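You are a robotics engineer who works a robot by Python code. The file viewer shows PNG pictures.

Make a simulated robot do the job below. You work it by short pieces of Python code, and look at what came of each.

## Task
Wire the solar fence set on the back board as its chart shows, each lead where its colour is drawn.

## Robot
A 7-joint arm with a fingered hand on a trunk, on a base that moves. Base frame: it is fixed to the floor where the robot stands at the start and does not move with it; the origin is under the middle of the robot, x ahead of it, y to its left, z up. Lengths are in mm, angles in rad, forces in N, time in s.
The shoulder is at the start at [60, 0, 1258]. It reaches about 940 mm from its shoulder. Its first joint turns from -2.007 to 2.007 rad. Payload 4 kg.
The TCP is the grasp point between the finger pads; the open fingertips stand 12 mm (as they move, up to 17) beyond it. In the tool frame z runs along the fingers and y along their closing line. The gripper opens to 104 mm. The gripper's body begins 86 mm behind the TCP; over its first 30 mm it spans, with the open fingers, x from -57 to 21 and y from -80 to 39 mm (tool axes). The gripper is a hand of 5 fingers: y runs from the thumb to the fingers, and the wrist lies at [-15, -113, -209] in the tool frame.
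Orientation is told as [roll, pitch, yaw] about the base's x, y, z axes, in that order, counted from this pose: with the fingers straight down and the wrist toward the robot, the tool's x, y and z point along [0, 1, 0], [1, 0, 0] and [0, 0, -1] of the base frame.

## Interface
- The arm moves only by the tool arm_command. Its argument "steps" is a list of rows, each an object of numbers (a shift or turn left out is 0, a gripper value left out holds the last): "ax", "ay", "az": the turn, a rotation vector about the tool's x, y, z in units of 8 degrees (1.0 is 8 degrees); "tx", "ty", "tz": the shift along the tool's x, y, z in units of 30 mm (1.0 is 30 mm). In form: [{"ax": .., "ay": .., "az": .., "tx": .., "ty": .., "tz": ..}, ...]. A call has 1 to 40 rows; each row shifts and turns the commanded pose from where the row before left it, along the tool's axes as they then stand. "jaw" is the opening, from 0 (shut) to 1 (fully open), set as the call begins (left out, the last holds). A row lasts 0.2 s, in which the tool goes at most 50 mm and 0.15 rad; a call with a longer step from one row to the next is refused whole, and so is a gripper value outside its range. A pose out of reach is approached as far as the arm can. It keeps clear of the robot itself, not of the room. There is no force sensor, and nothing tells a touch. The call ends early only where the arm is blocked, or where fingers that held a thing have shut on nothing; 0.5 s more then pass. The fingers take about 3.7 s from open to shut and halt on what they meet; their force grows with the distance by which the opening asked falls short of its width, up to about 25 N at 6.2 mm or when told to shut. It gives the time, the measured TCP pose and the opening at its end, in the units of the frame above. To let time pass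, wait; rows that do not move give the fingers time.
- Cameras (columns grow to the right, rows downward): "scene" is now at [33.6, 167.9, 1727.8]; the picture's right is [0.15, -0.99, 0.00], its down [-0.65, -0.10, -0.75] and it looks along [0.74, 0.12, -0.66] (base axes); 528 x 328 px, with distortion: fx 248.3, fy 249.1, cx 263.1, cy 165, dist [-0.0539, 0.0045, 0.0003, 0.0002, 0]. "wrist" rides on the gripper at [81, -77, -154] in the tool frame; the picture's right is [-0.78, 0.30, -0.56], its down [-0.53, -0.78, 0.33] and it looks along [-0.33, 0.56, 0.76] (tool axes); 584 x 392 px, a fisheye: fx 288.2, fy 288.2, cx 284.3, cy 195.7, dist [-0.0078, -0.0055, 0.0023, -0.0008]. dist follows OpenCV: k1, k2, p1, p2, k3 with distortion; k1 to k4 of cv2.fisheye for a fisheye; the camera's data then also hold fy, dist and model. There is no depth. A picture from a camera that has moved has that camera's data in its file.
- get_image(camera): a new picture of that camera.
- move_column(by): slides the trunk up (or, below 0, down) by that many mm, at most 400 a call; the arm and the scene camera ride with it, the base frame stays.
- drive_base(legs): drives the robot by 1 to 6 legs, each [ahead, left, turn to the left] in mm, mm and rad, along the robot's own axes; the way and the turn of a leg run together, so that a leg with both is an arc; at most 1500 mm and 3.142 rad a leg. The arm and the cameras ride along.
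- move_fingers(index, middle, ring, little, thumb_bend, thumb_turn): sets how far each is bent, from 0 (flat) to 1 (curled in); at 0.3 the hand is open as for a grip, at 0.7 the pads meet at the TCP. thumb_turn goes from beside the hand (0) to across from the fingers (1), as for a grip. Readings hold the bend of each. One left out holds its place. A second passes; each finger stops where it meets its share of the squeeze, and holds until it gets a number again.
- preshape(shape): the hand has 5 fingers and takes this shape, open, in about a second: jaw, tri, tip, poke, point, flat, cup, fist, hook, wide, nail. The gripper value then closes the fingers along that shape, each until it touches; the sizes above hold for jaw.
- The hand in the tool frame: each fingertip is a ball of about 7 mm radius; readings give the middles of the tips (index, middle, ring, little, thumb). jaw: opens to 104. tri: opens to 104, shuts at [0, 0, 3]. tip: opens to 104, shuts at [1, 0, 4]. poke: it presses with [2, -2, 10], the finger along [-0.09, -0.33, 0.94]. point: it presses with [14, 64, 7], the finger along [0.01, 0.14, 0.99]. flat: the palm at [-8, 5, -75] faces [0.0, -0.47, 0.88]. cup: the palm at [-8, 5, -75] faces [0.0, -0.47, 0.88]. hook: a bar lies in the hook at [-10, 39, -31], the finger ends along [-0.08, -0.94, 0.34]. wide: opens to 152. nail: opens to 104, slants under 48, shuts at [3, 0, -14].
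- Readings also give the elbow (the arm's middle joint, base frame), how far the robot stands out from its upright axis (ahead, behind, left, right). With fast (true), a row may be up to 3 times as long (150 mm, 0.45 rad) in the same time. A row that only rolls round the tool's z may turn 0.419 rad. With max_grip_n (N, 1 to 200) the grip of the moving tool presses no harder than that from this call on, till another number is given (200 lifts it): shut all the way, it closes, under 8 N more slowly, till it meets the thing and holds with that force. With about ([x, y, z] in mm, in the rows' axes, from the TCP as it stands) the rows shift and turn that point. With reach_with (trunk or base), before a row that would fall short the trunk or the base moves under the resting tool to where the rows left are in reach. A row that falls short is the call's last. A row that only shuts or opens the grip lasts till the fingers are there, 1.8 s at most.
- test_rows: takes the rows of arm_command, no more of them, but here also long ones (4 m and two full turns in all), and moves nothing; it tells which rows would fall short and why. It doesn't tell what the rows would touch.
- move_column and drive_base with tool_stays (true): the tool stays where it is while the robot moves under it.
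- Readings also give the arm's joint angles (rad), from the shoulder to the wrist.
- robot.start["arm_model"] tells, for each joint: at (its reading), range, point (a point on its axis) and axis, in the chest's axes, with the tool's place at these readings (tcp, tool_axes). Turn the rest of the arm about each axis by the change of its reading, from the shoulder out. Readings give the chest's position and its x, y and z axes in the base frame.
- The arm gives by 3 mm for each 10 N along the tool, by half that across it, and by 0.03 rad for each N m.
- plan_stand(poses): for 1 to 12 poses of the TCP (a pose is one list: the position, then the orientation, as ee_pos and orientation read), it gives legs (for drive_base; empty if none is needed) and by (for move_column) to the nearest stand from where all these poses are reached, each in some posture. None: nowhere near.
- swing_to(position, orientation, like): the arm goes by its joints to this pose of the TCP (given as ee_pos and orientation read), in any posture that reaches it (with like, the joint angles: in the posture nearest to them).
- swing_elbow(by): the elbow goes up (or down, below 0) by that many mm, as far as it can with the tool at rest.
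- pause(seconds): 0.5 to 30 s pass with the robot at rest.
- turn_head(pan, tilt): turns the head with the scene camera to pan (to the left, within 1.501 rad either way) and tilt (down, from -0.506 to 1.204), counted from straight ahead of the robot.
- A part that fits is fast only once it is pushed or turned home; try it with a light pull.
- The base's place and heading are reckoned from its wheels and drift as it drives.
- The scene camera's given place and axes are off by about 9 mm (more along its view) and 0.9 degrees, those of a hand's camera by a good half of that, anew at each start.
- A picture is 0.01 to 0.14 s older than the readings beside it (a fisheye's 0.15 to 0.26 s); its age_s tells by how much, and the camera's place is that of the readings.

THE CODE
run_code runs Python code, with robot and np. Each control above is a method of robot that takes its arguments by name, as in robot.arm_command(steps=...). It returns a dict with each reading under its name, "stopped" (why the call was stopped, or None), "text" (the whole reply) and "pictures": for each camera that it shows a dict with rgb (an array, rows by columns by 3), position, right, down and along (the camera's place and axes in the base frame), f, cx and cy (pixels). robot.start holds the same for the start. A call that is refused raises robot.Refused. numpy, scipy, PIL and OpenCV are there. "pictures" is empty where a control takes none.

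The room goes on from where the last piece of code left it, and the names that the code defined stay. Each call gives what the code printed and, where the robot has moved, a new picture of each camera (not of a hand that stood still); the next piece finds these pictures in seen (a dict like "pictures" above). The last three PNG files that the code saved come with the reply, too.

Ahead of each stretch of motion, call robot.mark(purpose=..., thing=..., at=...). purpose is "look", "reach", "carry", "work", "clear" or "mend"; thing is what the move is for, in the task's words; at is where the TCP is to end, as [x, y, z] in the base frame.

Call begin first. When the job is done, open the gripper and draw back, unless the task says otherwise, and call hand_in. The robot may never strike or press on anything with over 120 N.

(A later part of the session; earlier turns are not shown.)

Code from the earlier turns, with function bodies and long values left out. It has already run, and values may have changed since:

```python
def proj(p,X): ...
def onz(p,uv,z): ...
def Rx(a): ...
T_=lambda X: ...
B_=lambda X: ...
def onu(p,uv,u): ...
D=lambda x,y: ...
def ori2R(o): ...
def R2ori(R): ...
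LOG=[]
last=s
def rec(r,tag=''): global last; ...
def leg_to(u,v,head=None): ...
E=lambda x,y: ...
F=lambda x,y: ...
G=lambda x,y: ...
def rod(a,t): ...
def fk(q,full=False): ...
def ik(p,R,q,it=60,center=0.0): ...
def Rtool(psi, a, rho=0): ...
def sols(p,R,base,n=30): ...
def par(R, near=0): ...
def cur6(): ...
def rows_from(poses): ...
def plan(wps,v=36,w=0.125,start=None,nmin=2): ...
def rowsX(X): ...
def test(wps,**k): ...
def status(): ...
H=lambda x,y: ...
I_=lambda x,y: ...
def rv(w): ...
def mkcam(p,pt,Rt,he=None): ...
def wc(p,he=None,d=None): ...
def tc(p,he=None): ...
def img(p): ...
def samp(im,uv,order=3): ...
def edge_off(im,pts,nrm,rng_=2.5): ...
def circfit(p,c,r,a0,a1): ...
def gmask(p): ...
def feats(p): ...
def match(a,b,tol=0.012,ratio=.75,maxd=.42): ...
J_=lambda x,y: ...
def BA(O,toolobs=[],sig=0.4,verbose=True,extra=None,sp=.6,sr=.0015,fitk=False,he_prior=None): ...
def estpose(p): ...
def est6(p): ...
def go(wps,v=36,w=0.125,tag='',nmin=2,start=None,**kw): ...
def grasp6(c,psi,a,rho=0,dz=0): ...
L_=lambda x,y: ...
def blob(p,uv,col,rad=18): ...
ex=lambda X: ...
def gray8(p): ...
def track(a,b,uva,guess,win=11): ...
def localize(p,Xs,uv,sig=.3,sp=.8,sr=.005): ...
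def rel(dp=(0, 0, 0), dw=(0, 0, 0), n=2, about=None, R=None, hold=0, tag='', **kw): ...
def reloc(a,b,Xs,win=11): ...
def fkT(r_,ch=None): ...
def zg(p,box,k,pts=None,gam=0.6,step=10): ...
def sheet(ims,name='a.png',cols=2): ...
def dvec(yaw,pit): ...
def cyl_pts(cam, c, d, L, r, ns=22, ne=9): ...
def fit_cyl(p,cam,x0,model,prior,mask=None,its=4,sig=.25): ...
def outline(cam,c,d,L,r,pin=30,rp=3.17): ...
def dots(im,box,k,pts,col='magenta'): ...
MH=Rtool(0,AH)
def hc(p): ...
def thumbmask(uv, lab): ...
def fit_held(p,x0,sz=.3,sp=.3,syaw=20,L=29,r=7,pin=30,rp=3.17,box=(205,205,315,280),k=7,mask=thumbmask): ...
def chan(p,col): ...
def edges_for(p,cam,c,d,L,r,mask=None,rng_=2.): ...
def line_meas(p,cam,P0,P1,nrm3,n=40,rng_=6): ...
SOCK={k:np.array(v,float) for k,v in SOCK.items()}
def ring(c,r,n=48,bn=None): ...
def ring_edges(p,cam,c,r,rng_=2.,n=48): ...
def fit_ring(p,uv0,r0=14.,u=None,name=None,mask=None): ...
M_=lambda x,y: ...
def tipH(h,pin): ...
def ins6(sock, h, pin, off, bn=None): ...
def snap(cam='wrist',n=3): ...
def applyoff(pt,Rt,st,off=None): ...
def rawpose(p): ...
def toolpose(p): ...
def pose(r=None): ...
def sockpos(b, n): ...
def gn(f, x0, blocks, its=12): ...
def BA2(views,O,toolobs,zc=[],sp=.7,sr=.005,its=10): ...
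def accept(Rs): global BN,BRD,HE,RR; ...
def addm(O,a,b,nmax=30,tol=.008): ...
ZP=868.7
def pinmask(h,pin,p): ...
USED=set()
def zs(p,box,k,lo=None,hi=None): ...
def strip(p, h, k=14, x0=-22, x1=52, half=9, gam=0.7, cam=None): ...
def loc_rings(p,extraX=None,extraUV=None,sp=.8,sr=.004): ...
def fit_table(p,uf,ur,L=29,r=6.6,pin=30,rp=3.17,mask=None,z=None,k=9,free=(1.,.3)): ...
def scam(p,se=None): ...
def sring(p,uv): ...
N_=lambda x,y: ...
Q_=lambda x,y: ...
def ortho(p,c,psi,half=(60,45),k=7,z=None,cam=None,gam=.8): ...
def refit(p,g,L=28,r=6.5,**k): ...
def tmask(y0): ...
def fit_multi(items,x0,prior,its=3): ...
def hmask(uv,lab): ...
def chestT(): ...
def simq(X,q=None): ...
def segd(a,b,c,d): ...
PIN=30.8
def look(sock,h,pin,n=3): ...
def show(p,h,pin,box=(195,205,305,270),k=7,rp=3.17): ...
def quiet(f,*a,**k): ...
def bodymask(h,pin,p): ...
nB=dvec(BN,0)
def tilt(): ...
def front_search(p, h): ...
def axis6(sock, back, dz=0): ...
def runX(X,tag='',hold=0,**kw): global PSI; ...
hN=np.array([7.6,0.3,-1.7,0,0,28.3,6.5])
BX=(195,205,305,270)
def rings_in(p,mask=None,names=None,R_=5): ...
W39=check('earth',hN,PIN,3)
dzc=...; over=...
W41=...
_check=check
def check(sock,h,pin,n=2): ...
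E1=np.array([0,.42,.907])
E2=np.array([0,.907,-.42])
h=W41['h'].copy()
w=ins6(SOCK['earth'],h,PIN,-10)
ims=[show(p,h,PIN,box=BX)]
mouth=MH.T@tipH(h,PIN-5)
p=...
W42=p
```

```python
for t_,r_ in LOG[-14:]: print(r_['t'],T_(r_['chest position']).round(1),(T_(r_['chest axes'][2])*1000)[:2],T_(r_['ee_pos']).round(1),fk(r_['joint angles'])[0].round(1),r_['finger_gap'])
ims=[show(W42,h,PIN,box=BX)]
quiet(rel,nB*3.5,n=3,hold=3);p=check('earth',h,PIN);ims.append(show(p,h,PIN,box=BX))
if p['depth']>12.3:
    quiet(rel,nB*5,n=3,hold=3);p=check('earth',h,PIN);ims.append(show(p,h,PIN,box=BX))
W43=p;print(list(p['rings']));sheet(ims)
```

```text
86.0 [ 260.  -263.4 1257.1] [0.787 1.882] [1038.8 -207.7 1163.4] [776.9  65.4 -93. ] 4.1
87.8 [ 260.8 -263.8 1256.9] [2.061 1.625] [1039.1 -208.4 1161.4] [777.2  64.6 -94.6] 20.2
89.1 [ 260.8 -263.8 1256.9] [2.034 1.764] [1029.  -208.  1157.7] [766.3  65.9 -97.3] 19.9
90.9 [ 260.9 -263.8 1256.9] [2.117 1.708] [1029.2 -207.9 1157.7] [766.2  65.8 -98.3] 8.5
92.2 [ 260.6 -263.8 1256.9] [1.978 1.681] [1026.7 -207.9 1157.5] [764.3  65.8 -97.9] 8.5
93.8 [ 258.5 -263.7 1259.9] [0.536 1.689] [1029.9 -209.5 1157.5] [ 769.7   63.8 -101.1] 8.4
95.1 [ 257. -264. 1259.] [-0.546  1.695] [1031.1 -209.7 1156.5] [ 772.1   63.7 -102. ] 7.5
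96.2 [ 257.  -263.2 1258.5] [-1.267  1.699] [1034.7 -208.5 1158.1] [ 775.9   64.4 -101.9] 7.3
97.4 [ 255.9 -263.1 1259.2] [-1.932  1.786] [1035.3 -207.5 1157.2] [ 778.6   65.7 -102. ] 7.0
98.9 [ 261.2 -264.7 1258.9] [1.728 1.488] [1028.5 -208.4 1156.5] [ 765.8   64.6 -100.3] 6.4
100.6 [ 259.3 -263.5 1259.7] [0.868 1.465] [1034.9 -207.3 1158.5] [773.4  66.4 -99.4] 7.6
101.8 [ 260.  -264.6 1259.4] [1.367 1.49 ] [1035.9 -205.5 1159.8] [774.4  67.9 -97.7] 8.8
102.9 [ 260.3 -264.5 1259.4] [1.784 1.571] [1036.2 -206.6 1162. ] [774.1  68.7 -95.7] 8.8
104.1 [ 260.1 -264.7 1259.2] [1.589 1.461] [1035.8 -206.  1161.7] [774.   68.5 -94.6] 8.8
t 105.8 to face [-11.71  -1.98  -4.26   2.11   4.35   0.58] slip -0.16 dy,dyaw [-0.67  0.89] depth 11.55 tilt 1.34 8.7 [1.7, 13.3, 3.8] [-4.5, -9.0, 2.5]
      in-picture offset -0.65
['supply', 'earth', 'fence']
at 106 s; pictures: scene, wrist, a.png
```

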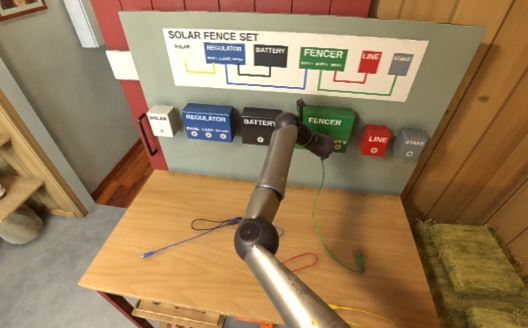

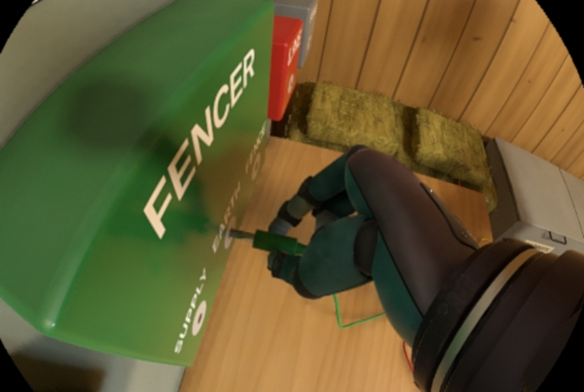

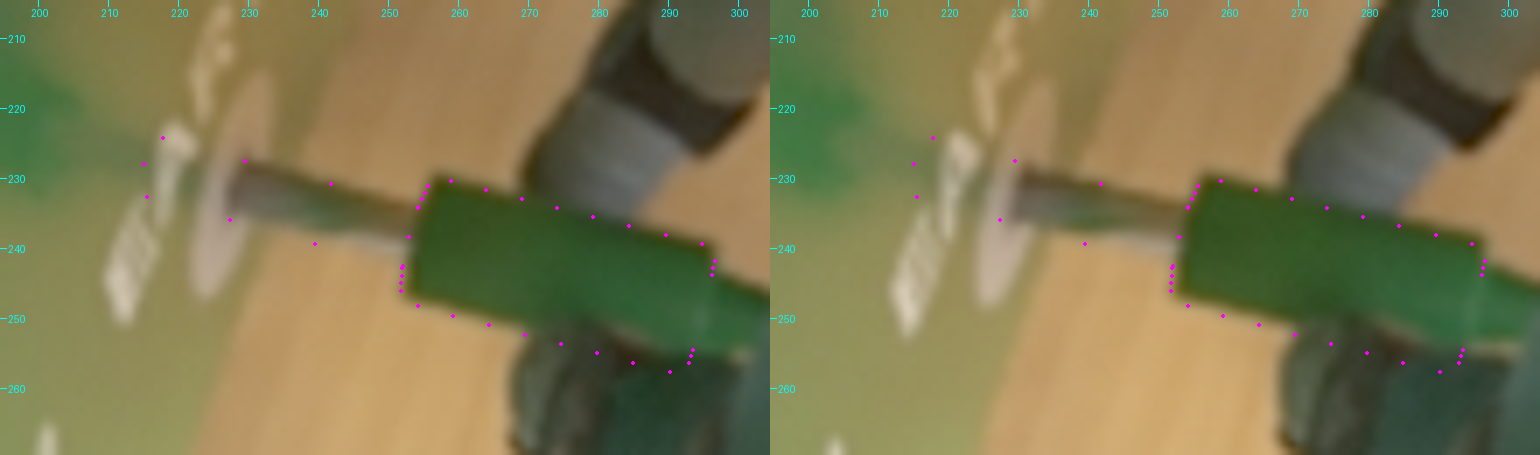

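```python
def wiggle(adv,n,amp1=1.6,amp2=.7,per=4,shift=(0,0,0),lever=35,hold=3,slope=0.,**kw):
    # feed along the socket's normal while the tail swings round (amp1 along the camera's ray, amp2 across)
    R=pose()[1];ps=[]
    for k in range(n+1):
        env=0 if k in(0,n) else 1
        o=env*(amp1*np.sin(2*np.pi*k/per)*E1+amp2*np.cos(2*np.pi*k/per)*E2)
        w=np.cross(o,nB)/lever
        ps.append((nB*adv*k/n+o+np.array(shift)*min(1,k/2)+[0,0,slope*k/n],rv(w*.6)@R))
    r=rec(robot.arm_command(steps=rows_from(ps)+[{'tx':0.0}]*hold,**kw));return r
ims=[show(W43,h,PIN,box=BX)]
wiggle(5,8,shift=E2*.5);p=check('earth',h,PIN);ims.append(show(p,h,PIN,box=BX))
if p['depth']>16:
    wiggle(8,8,shift=-E2*p['lat']*.7);p=check('earth',h,PIN);ims.append(show(p,h,PIN,box=BX))
W44=p;sheet(ims)
```

```text
t 108.1 to face [-17.72  -3.16  -4.97   2.03   4.25   0.65] slip -0.99 dy,dyaw [-0.4  -0.97] depth 16.73 tilt 1.2 8.9 [1.7, 13.3, 3.8] [-4.5, -9.0, 2.5]
      in-picture offset 0.46
t 110.4 to face [-23.15  -2.62  -5.62   2.11   4.37   0.25] slip -2.49 dy,dyaw [-0.23  0.18] depth 20.66 tilt 0.31 8.9 [1.7, 13.3, 3.8] [-6.1, -8.7, 2.1]
      in-picture offset -0.19
at 110 s; pictures: scene, wrist, a.png
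```

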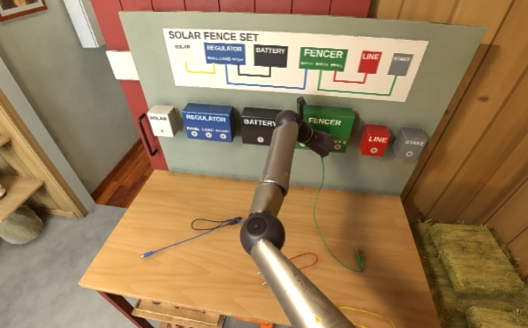

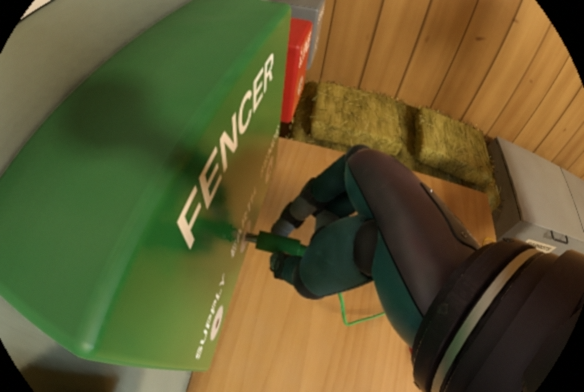

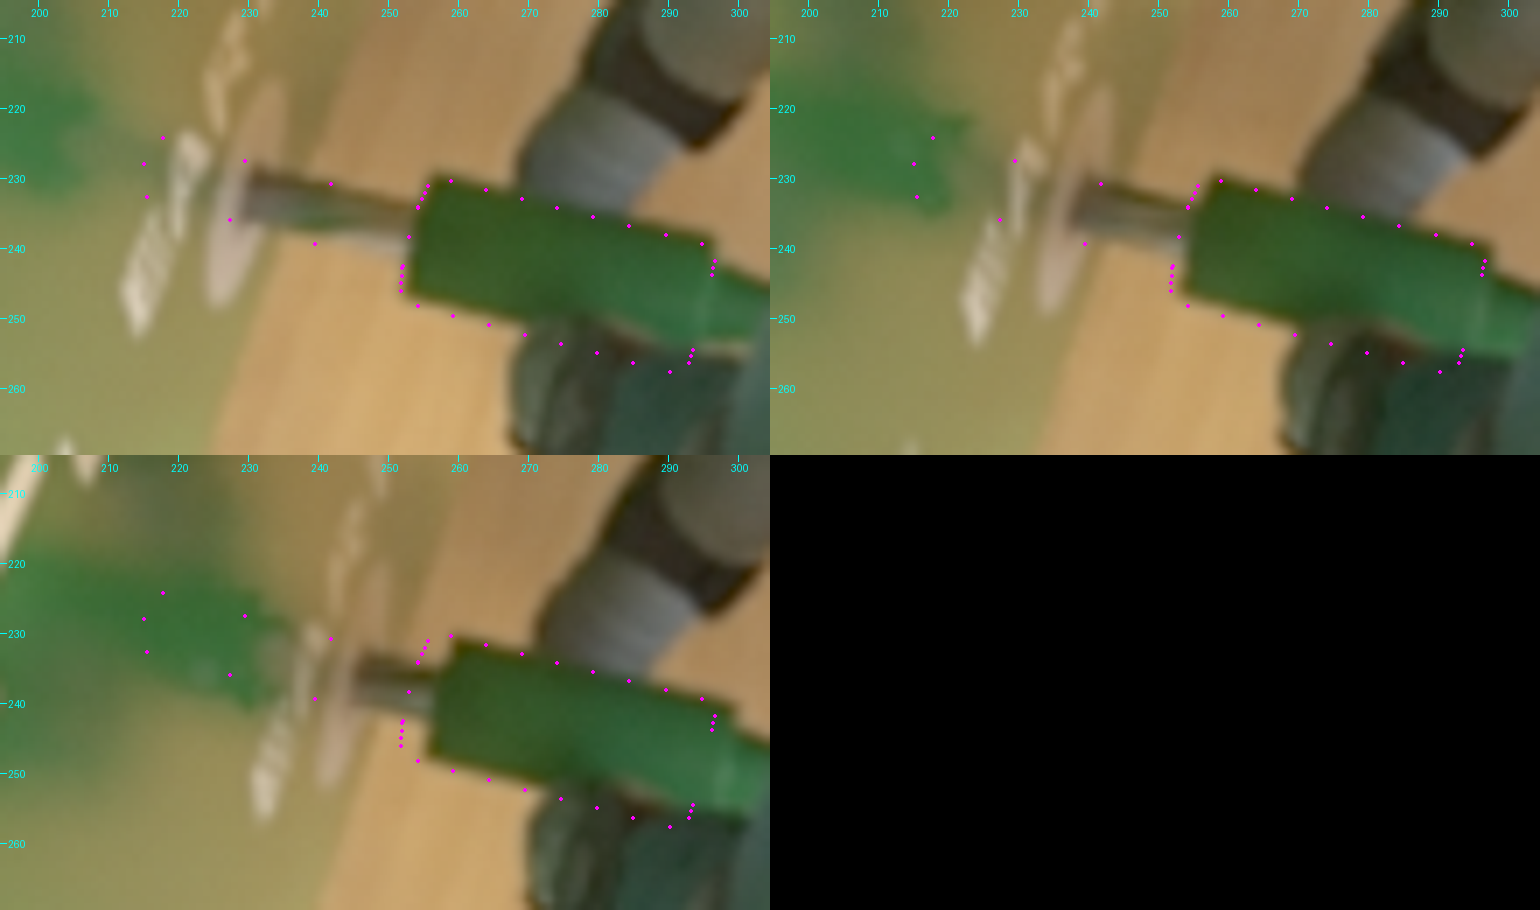

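```python
ims=[show(W44,h,PIN,box=BX)]
wiggle(3,8,shift=-E1*1.8,max_grip_n=20);p=check('earth',h,PIN);ims.append(show(p,h,PIN,box=BX))
if p['depth']>23:
    wiggle(6,8,shift=-E2*p['lat']*.5);p=check('earth',h,PIN);ims.append(show(p,h,PIN,box=BX))
W45=p;sheet(ims)
```

```text
t 112.8 to face [-25.51  -2.47  -5.01   2.32   4.42   0.67] slip -3.12 dy,dyaw [-0.28  0.36] depth 22.38 tilt -0.16 8.4 [-0.1, 12.6, 4.4] [-7.6, -8.4, 0.8]
      in-picture offset -0.11
at 113 s; pictures: scene, wrist, a.png
```

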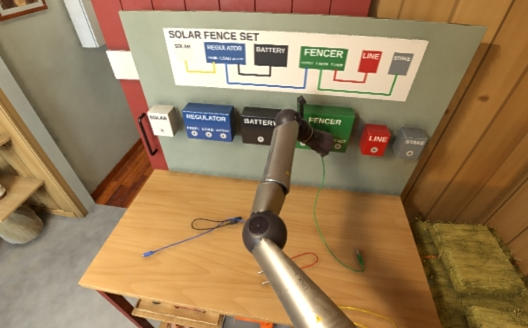

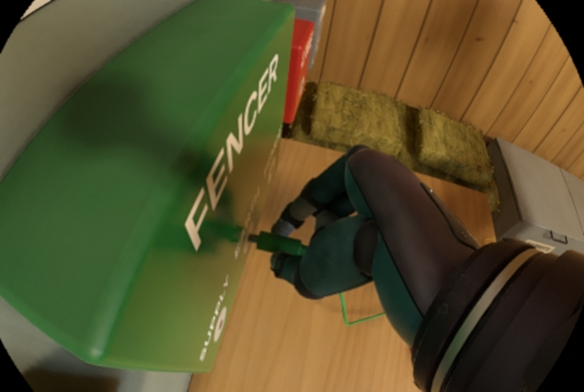

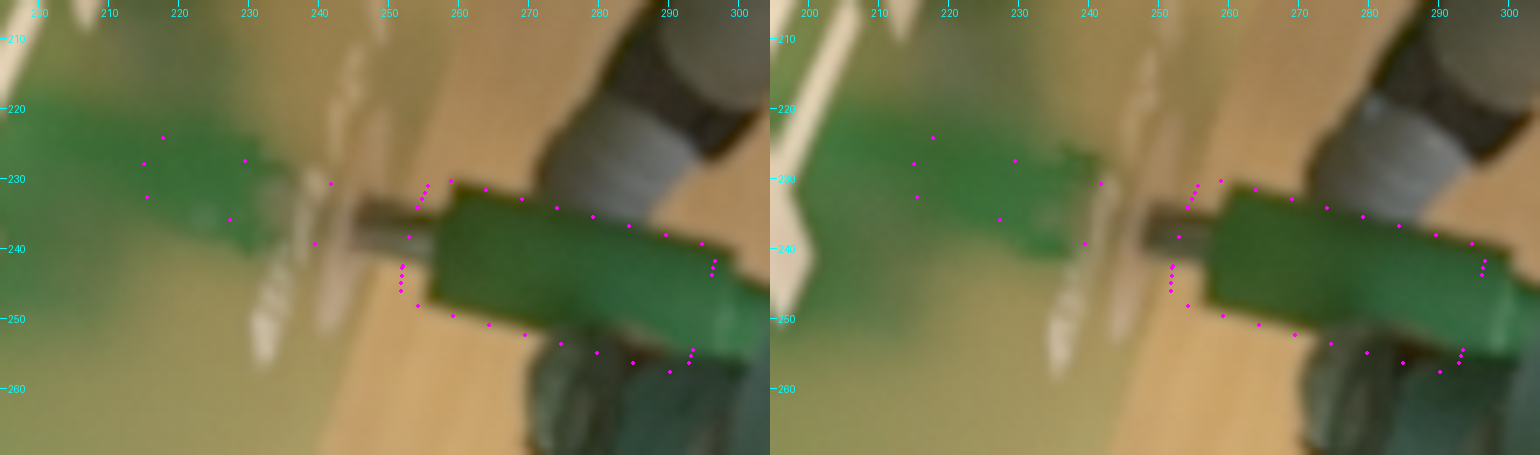

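```python
ims=[show(W45,h,PIN,box=BX)]
wiggle(1,8,shift=E1*1.5,slope=2.);p=check('earth',h,PIN);ims.append(show(p,h,PIN,box=BX))
W46=p;sheet(ims)
for t_,r_ in LOG[-6:]: print(r_['t'],T_(r_['chest position']).round(1),(T_(r_['chest axes'][2])*1000)[:2],T_(r_['ee_pos']).round(1),fk(r_['joint angles'])[0].round(1),r_['finger_gap'])
```

```text
t 115.1 to face [-28.52  -2.57  -6.04   2.22   4.38   0.59] slip -2.36 dy,dyaw [-0.23  0.36] depth 26.15 tilt 0.95 8.3 [-0.1, 12.6, 4.4] [-6.5, -8.3, 2.5]
      in-picture offset -0.43
104.1 [ 260.1 -264.7 1259.2] [1.589 1.461] [1035.8 -206.  1161.7] [774.   68.5 -94.6] 8.8
105.8 [ 259.8 -264.4 1259.2] [1.34  1.629] [1038.4 -205.1 1161.9] [777.3  67.6 -95.4] 8.7
108.1 [ 259.4 -264.5 1259.2] [1.201 1.602] [1044.7 -205.2 1162.9] [782.6  68.2 -95.1] 8.9
110.4 [ 258.6 -263.7 1259.5] [0.314 1.718] [1049.6 -204.8 1163. ] [789.7  69.6 -94.2] 8.9
112.8 [ 258.3 -263.7 1257.1] [-0.156  1.915] [1052.4 -204.3 1162.1] [791.8  68.  -93.8] 8.4
115.1 [ 259.7 -263.6 1257.5] [0.953 1.77 ] [1054.1 -205.8 1164.5] [793.9  69.1 -91.1] 8.3
at 115 s; pictures: scene, wrist, a.png
```

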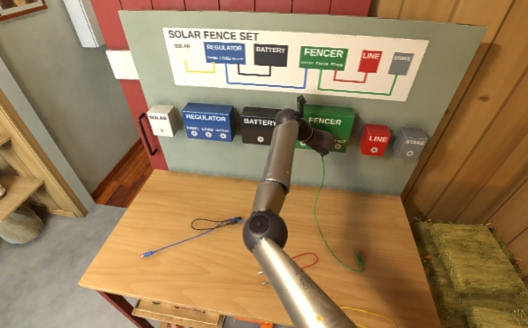

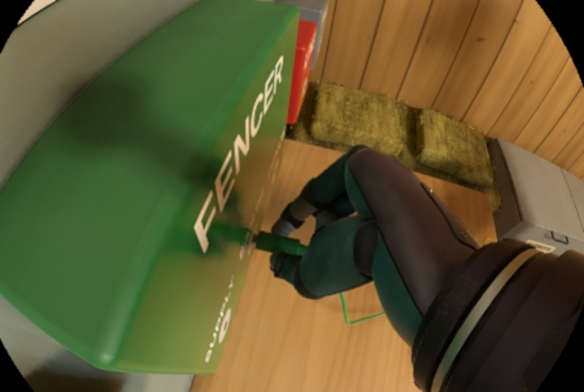

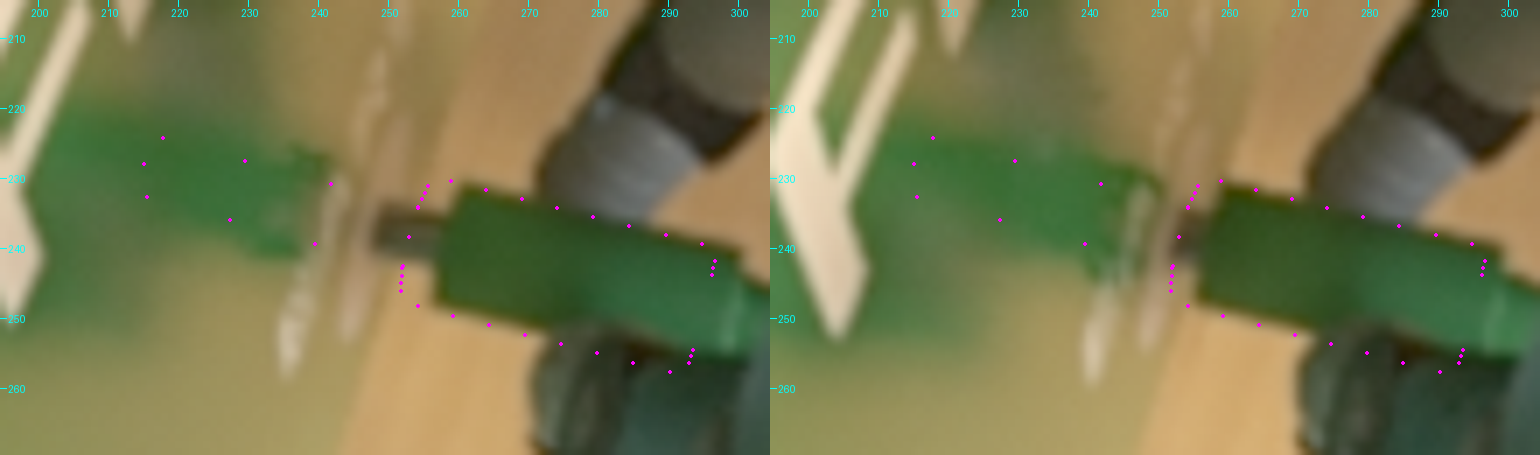

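```python
ims=[]
wiggle(5,6,amp1=1.2,amp2=.5,shift=E2*.4,slope=.7);p=check('earth',h,PIN);ims.append(show(p,h,PIN,box=BX))
quiet(rel,nB*5+[0,0,-.5],n=3,hold=3);p=check('earth',h,PIN);ims.append(show(p,h,PIN,box=BX))
W47=p;sheet(ims)
```

```text
t 117.0 to face [-27.75  -4.43 -14.39   5.81   4.63   0.28] slip -7.68 dy,dyaw [-0.42  1.57] depth 20.07 tilt 0.78 8.3 [-0.1, 12.6, 4.4] [-6.9, -9.1, 1.0]
      in-picture offset -2.61
t 118.3 to face [-33.75  -3.09  -6.13   2.89   4.57   0.37] slip 4.48 dy,dyaw [-0.13  0.09] depth 38.23 tilt -0.66 7.0 [-0.1, 12.6, 4.4] [-7.3, -9.0, 0.6]
      in-picture offset 0.14
at 118 s; pictures: scene, wrist, a.png
```

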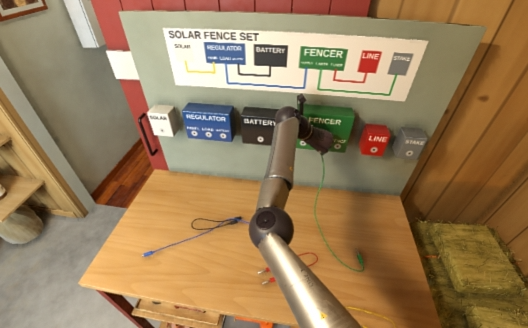

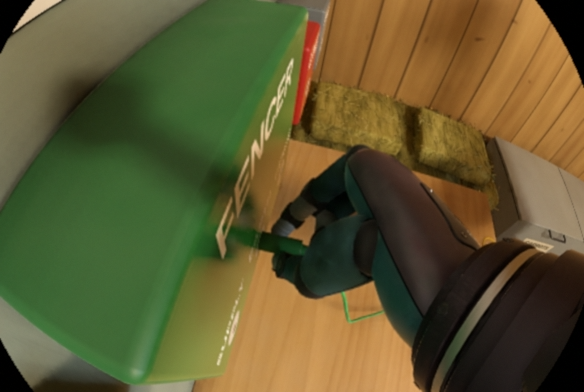

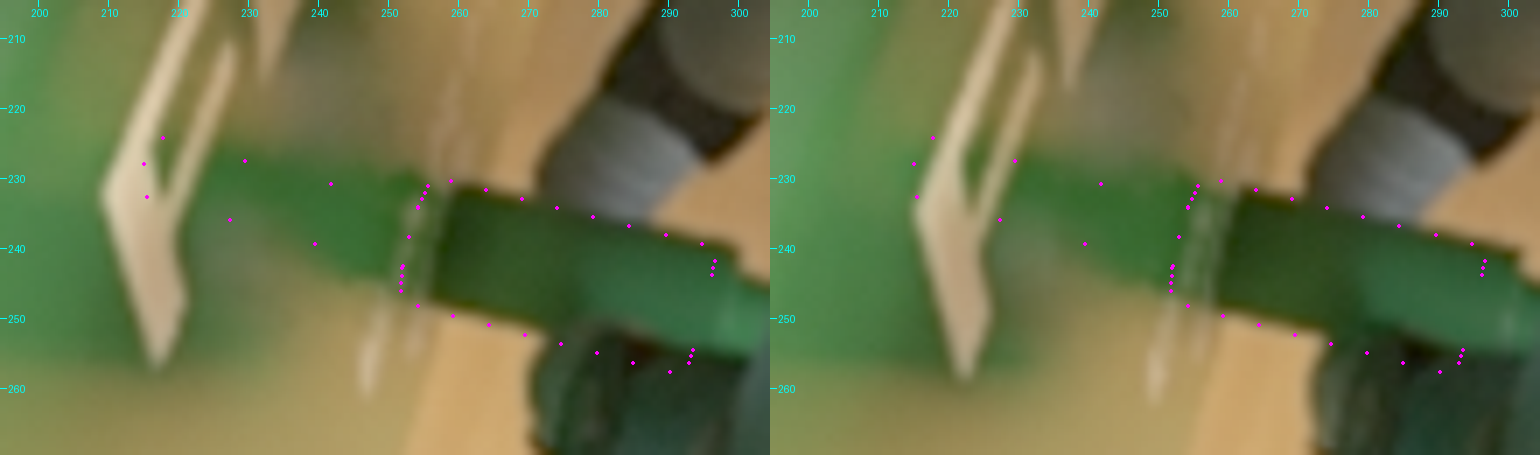

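```python
ims=[show(W47,h,PIN,box=BX)]
quiet(rel,-nB*8+[0,0,.5],n=3,hold=3);p=snap('wrist',2);print(tilt(),last['fingertips'][4],fk(last['joint angles'])[0]);ims.append(show(p,h,PIN,box=BX))
quiet(rel,-nB*(2+max(0,2-tilt())*2.5),n=2,hold=3);p=snap('wrist',2);print(tilt(),last['fingertips'][4],fk(last['joint angles'])[0]);ims.append(show(p,h,PIN,box=BX))
W48=p;sheet(ims)
```

```text
1.0894509835028487 [-6.8, -9.2, 1.7] [796.726  69.65  -92.063]
2.5875696836925703 [-6.2, -10.6, 1.6] [793.523  68.303 -90.531]
at 121 s; pictures: scene, wrist, a.png
```

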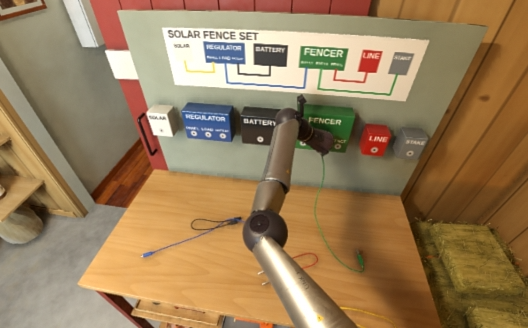

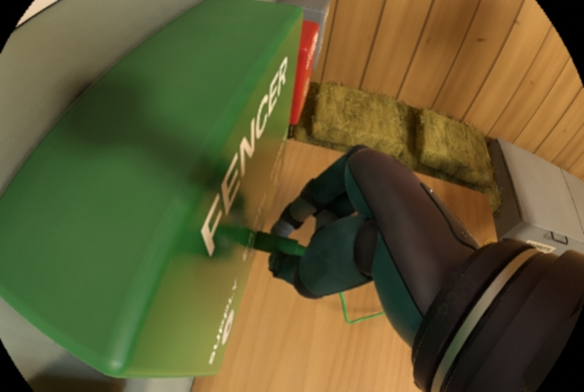

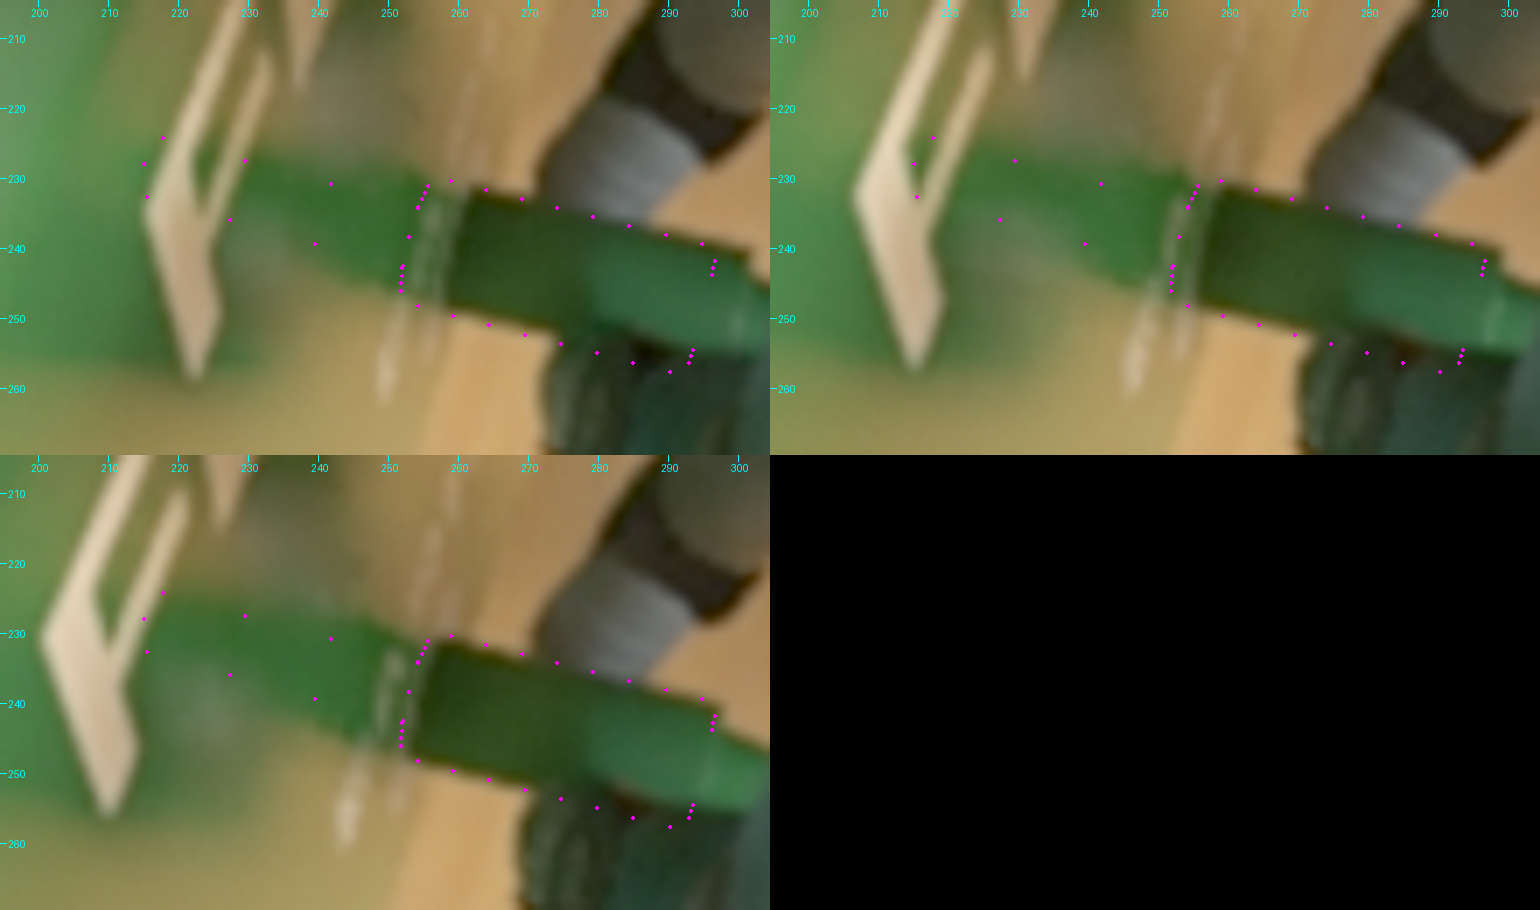

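```python
robot.mark(purpose='clear',thing='green lead',at=B_([1000,-230,1200]).round().tolist())
quiet(rel,nB*1.0,n=1,hold=3,jaw=0.22)
W49=snap('wrist',3);S49=snap('scene',1);print(tilt(),last['fingertips'],fk(last['joint angles'])[0]);USED.add('earth')
sheet([show(W49,h,PIN,box=BX),zg(S49,(335,235,385,285),10,gam=1)])
```

```text
2.282939121578983 [[0.0, 19.0, 4.5], [-8.6, -4.0, -47.6], [-25.2, -6.8, -55.9], [-37.5, -7.5, -61.6], [0.9, -18.4, 2.6]] [793.87   69.131 -89.636]
at 123 s; pictures: scene, wrist, a.png
```

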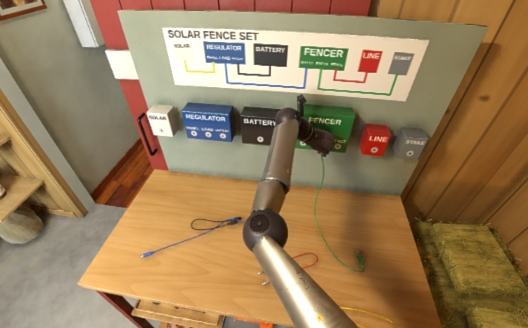

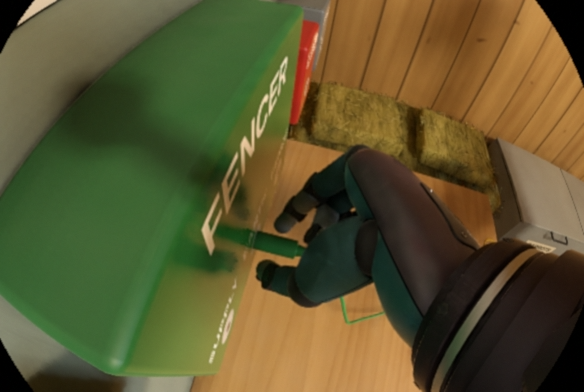

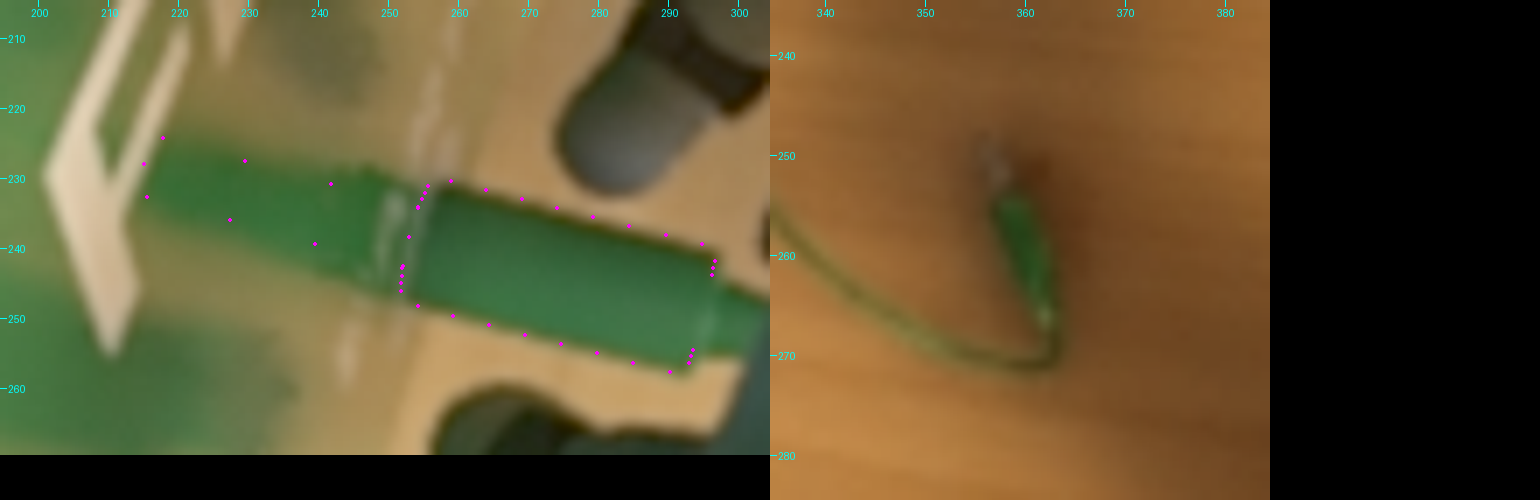

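```python
def from_scene(p,body,tip):
    c=scam(p);a=onz(c,np.array(body,float),ZP);b=onz(c,np.array(tip,float),ZP);return np.r_[a,np.degrees(np.arctan2(*(b-a)[[1,0]])),0]
g=from_scene(S49,(359.6,258.3),(356.3,248.5));print(g)
c0=cur6()
pre=grasp6(g[:3]+12*dvec(g[3]+90,0),g[3],36,dz=42)
wps=[c0+[-14,0,32,0,0,0],[960,-270,1175,-5,36,0],[850,-400,1010,g[3],36,0],pre]
t=test(wps+[grasp6(g[:3],g[3],36,dz=-3)])
if 'would fall short' not in t:
    robot.mark(purpose='reach',thing='green lead',at=B_(g[:3]).round().tolist())
    go(wps,hold=2)
    W50=snap('wrist',3);pp=proj(wc(W50),np.array([g[:3]+14*dvec(g[3],0),g[:3]-14*dvec(g[3],0)]));print(pp)
    sheet([zg(W50,(200,190,340,310),8,pts=pp)],cols=1)
```

```text
[ 791.934 -396.701  868.7     10.435    0.   ]
17 rows: every row is in reach
fingertips at the last pose, as now bent (base frame): [[888.0, 103.0, 864.0], [845.0, 93.0, 901.0], [830.0, 82.0, 898.0], [820.0, 74.0, 895.0], [861.0, 129.0, 865.0]]
t 127.9 pose [ 791.2 -388.8  913.3   10.7   36.3   -0.2] gap 23.0 q [-0.199, 1.112, -0.279, 2.047, 0.593, -0.717, 1.154] elbow [ 625. -207. 1412.] chest [ 260. -265. 1258.]
   err [ 3.95 -3.13 -0.1   0.29  0.27 -0.23] tilt 1.67
[[265.435 255.159]
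 [297.36  264.459]]
at 128 s; pictures: scene, wrist, a.png
```

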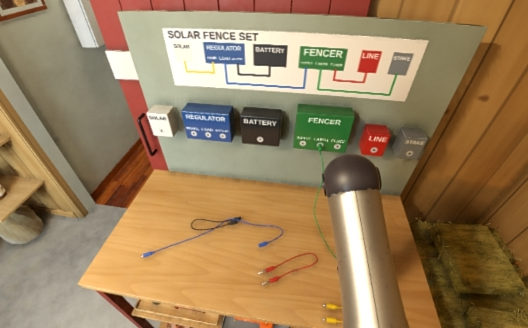

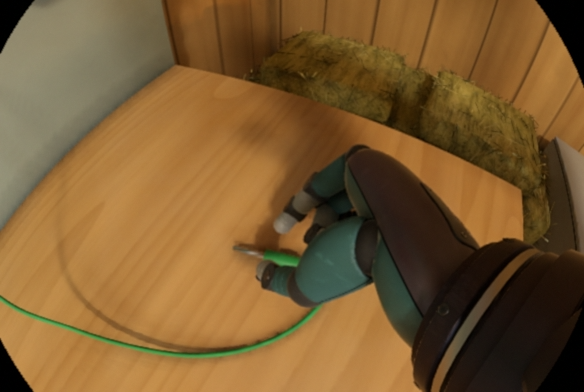

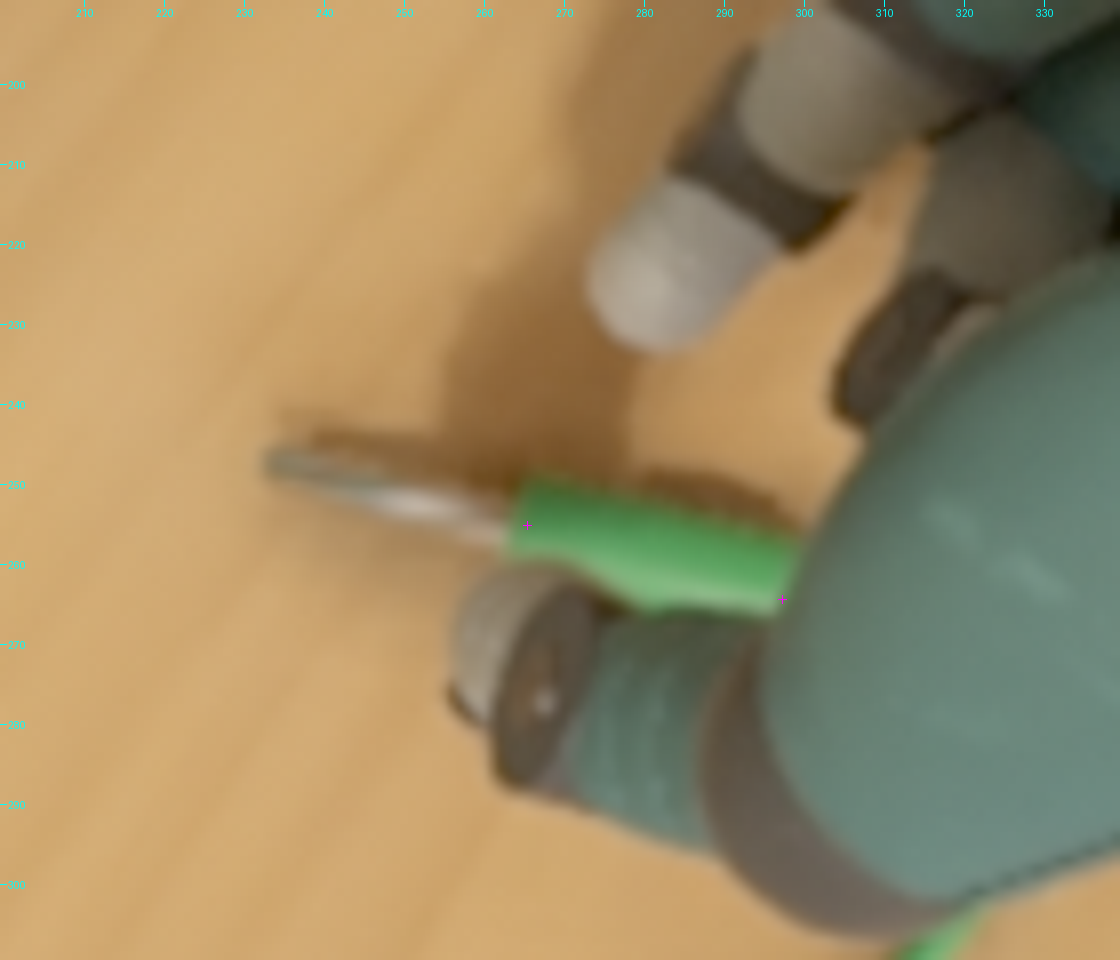

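```python
g,im=refit(W50,g,mask=tmask(257))
def pick(g,p,back=2.,dz=-4.,force=11,L=28,r=6.5,pin=30,rp=3.17,jaw=.2,rho=0):
    d_=dvec(g[3],0);c=g[:3]-back*d_
    go([grasp6(c,g[3],36,dz=16),grasp6(c,g[3],36,dz=dz)],v=9,start=est6(p),jaw=jaw,hold=1)
    a=snap('wrist',2)
    quiet(rel,[0,0,0],n=1,hold=1,jaw=0.0,max_grip_n=force)
    b=snap('wrist',3);status();print(a['read']['fingertips'][::4],last['fingertips'][::4],'tilt',tilt())
    zf=np.mean([est6(b)[2],est6(a)[2],fkT(last)[0][2]]);print('z',est6(a)[2],est6(b)[2],fkT(last)[0][2])
    h,i1=fit_held(b,[2.5+back,.5,g[2]-zf,0,0],L=L,r=r,pin=pin,rp=rp,mask=hmask)
    return a,b,h,i1
W51,W52,h52,i1=pick(g,W50)
sheet([im,zg(W51,(205,205,315,280),7),i1])
```

```text
plug [ 792.27 -395.78   12.74   28.01    6.46] from [ 791.9 -396.7   10.4] rms 0.15 28
t 129.8 pose [ 786.3 -397.6  872.2   12.8   36.4   -0.1] gap 21.4 q [-0.143, 1.244, -0.26, 1.979, 0.499, -0.789, 1.215] elbow [ 645. -226. 1369.] chest [ 259. -264. 1257.]
   err [-1.57 -0.57  4.8   0.1   0.44 -0.06] tilt 0.48
t 131.6 pose [ 787.  -399.3  871.2   12.4   36.3   -0.4] gap 5.8 q [-0.147, 1.248, -0.264, 1.977, 0.513, -0.789, 1.21] elbow [ 647. -222. 1369.] chest [ 259. -264. 1257.]
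[[0.8, 17.1, 3.5], [1.6, -18.3, 3.7]] [[1.7, 12.6, 4.9], [1.3, -9.8, 3.2]] tilt 0.69606559454311
z 872.1415814165302 871.4074825048459 871.1956359723938
held [ 3.49 -0.88 -2.86 -3.39  0.02 29.24  6.33] rms 0.37 38 tip [47.42 -3.48 -2.84]
at 132 s; pictures: scene, wrist, a.png
```

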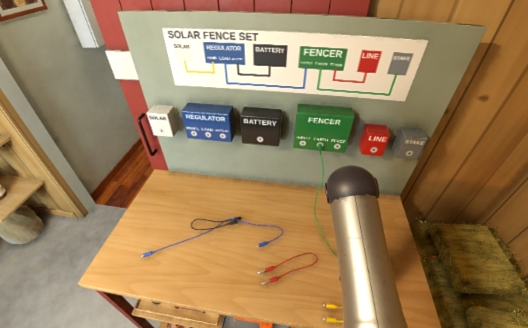

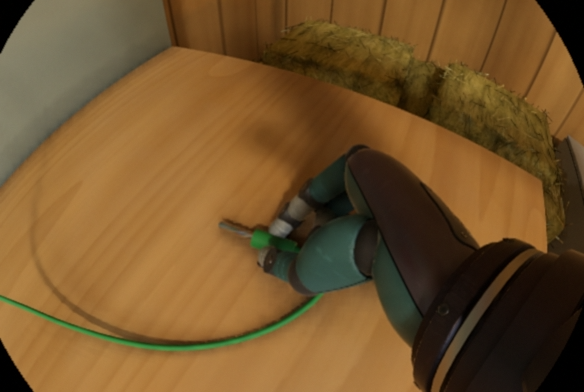

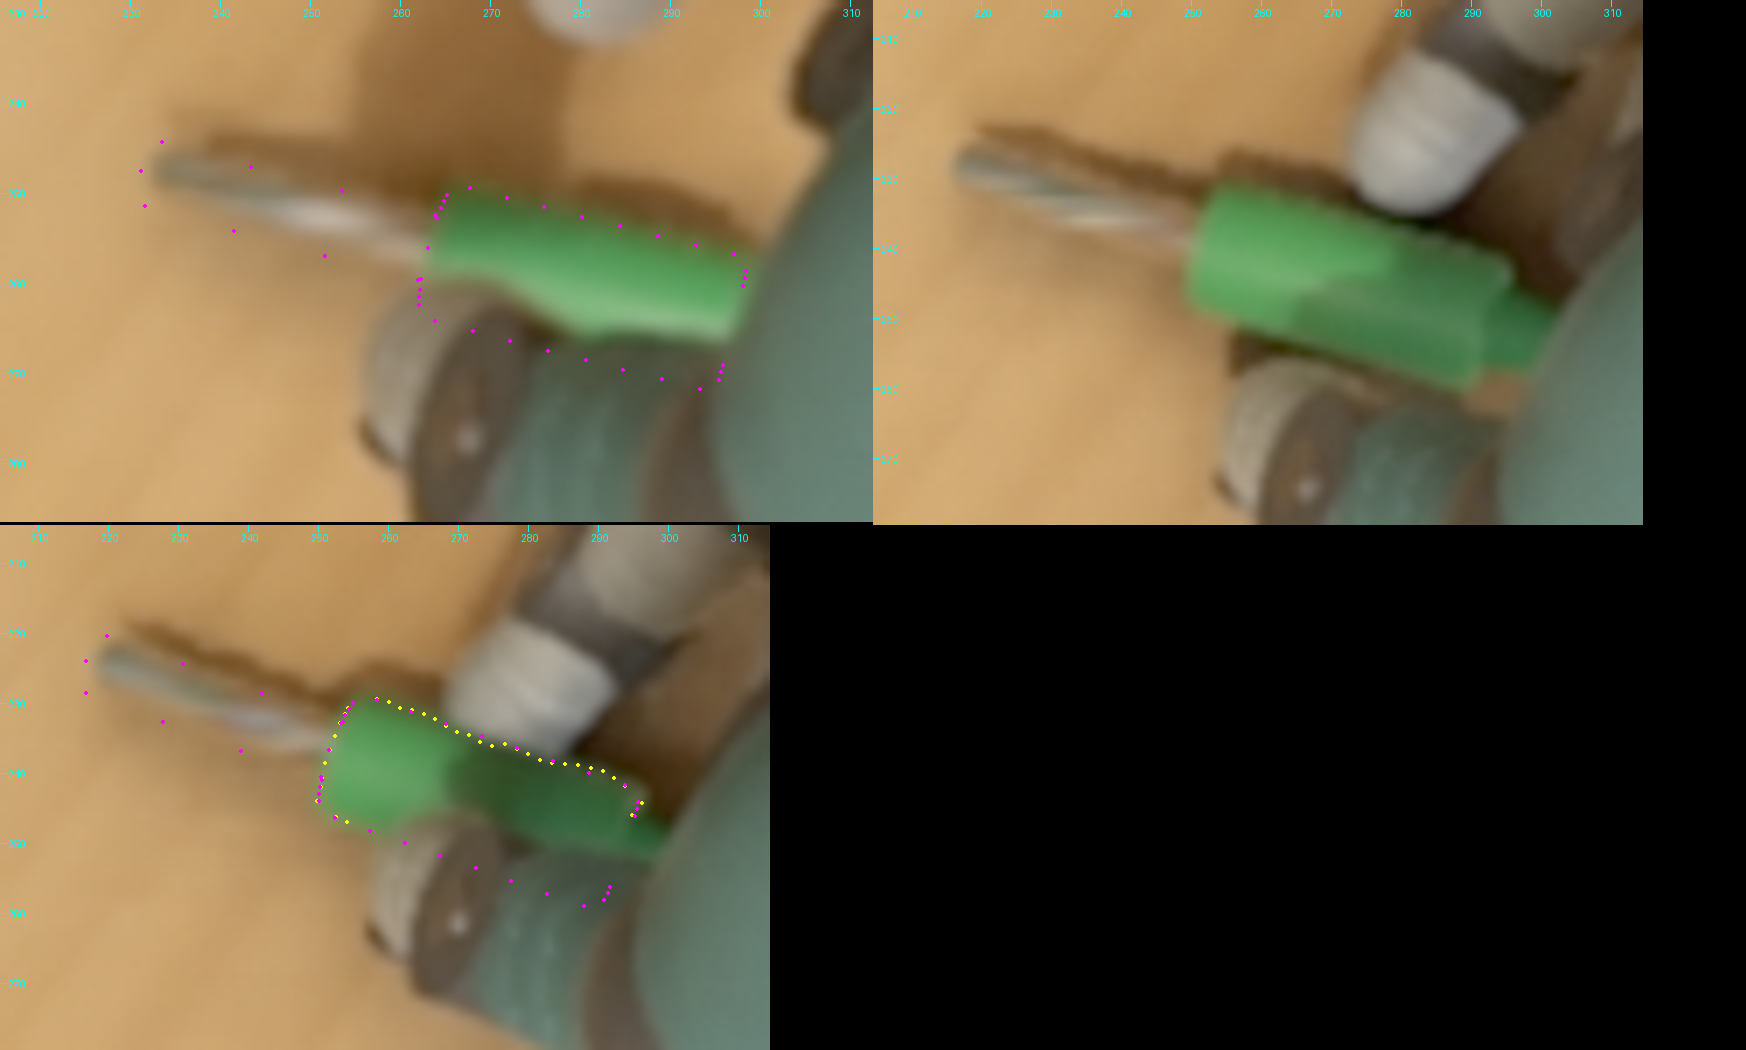

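```python
def held_at(p,h,z,pitch=0.,pin=30,rp=3.17):
    # refit with the body's middle at height z in the hand
    x0=h.copy();x0[:3]+=(z-h[2])*np.array([-.17,.46,1]);x0[3]+=.46*(pitch-h[4]);x0[4]=pitch
    return fit_held(p,x0,L=LB,r=RB,pin=pin,rp=rp,mask=hmask,sz=.05,sp=.05)
LB,RB=28.3,6.5
hG,_=held_at(W52,h52,-6.0)
c0=cur6();wps=[c0+[0,0,45,0,0,0],[900,-480,1090,5,36,0],ins6(SOCK['stake'],hG,PIN,25)]
t=test(wps+[ins6(SOCK['stake'],hG,PIN,-42)])
if 'would fall short' not in t:
    robot.mark(purpose='carry',thing='green lead',at=B_(ins6(SOCK['stake'],hG,PIN,-30)[:3]).round().tolist())
    go(wps,hold=3,start=c0-[0,0,4,0,0,0])
    W53=look('stake',hG,PIN)
    h53,i1=held_at(W53,hG,-6.0,pin=PIN)
    sheet([i1])
```

```text
held [ 4.07 -2.33 -6.   -3.38  0.   29.74  6.42] rms 0.36 38 tip [48.14 -4.94 -6.  ]
16 rows: every row is in reach
fingertips at the last pose, as now bent (base frame): [[1192.0, 144.0, 1152.0], [1148.0, 131.0, 1193.0], [1132.0, 123.0, 1190.0], [1122.0, 116.0, 1188.0], [1178.0, 162.0, 1153.0]]
t 135.2 pose [1001.8 -539.1 1159.3    3.3   35.5    0.3] gap 4.7 q [-0.25, 1.079, -1.028, 1.255, 0.757, 0.426, 1.066] elbow [ 618. -195. 1424.] chest [ 261. -266. 1257.]
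   err [ 2.78  2.18 -3.58  0.3  -0.48  0.29] tilt 2.17
line uv [108.52 362.76] v,z,r [-412.17 1156.4    12.39] rms 0.11 48
stake uv [192.96 210.97] v,z,r [-543.31 1155.95   12.26] rms 0.16 48
d [ 0.31 -0.87  0.23 -2.99 -1.93  0.21]
to face [21.15 -1.23  2.91 -0.29  0.48 -0.2 ] [0.4, 11.1, 4.1] [1.7, -11.8, 2.4]
held [ 3.45 -0.77 -6.   -5.16  0.   29.24  6.65] rms 0.3 38 tip [48.22 -4.81 -6.  ]
at 135 s; pictures: scene, wrist, a.png
```

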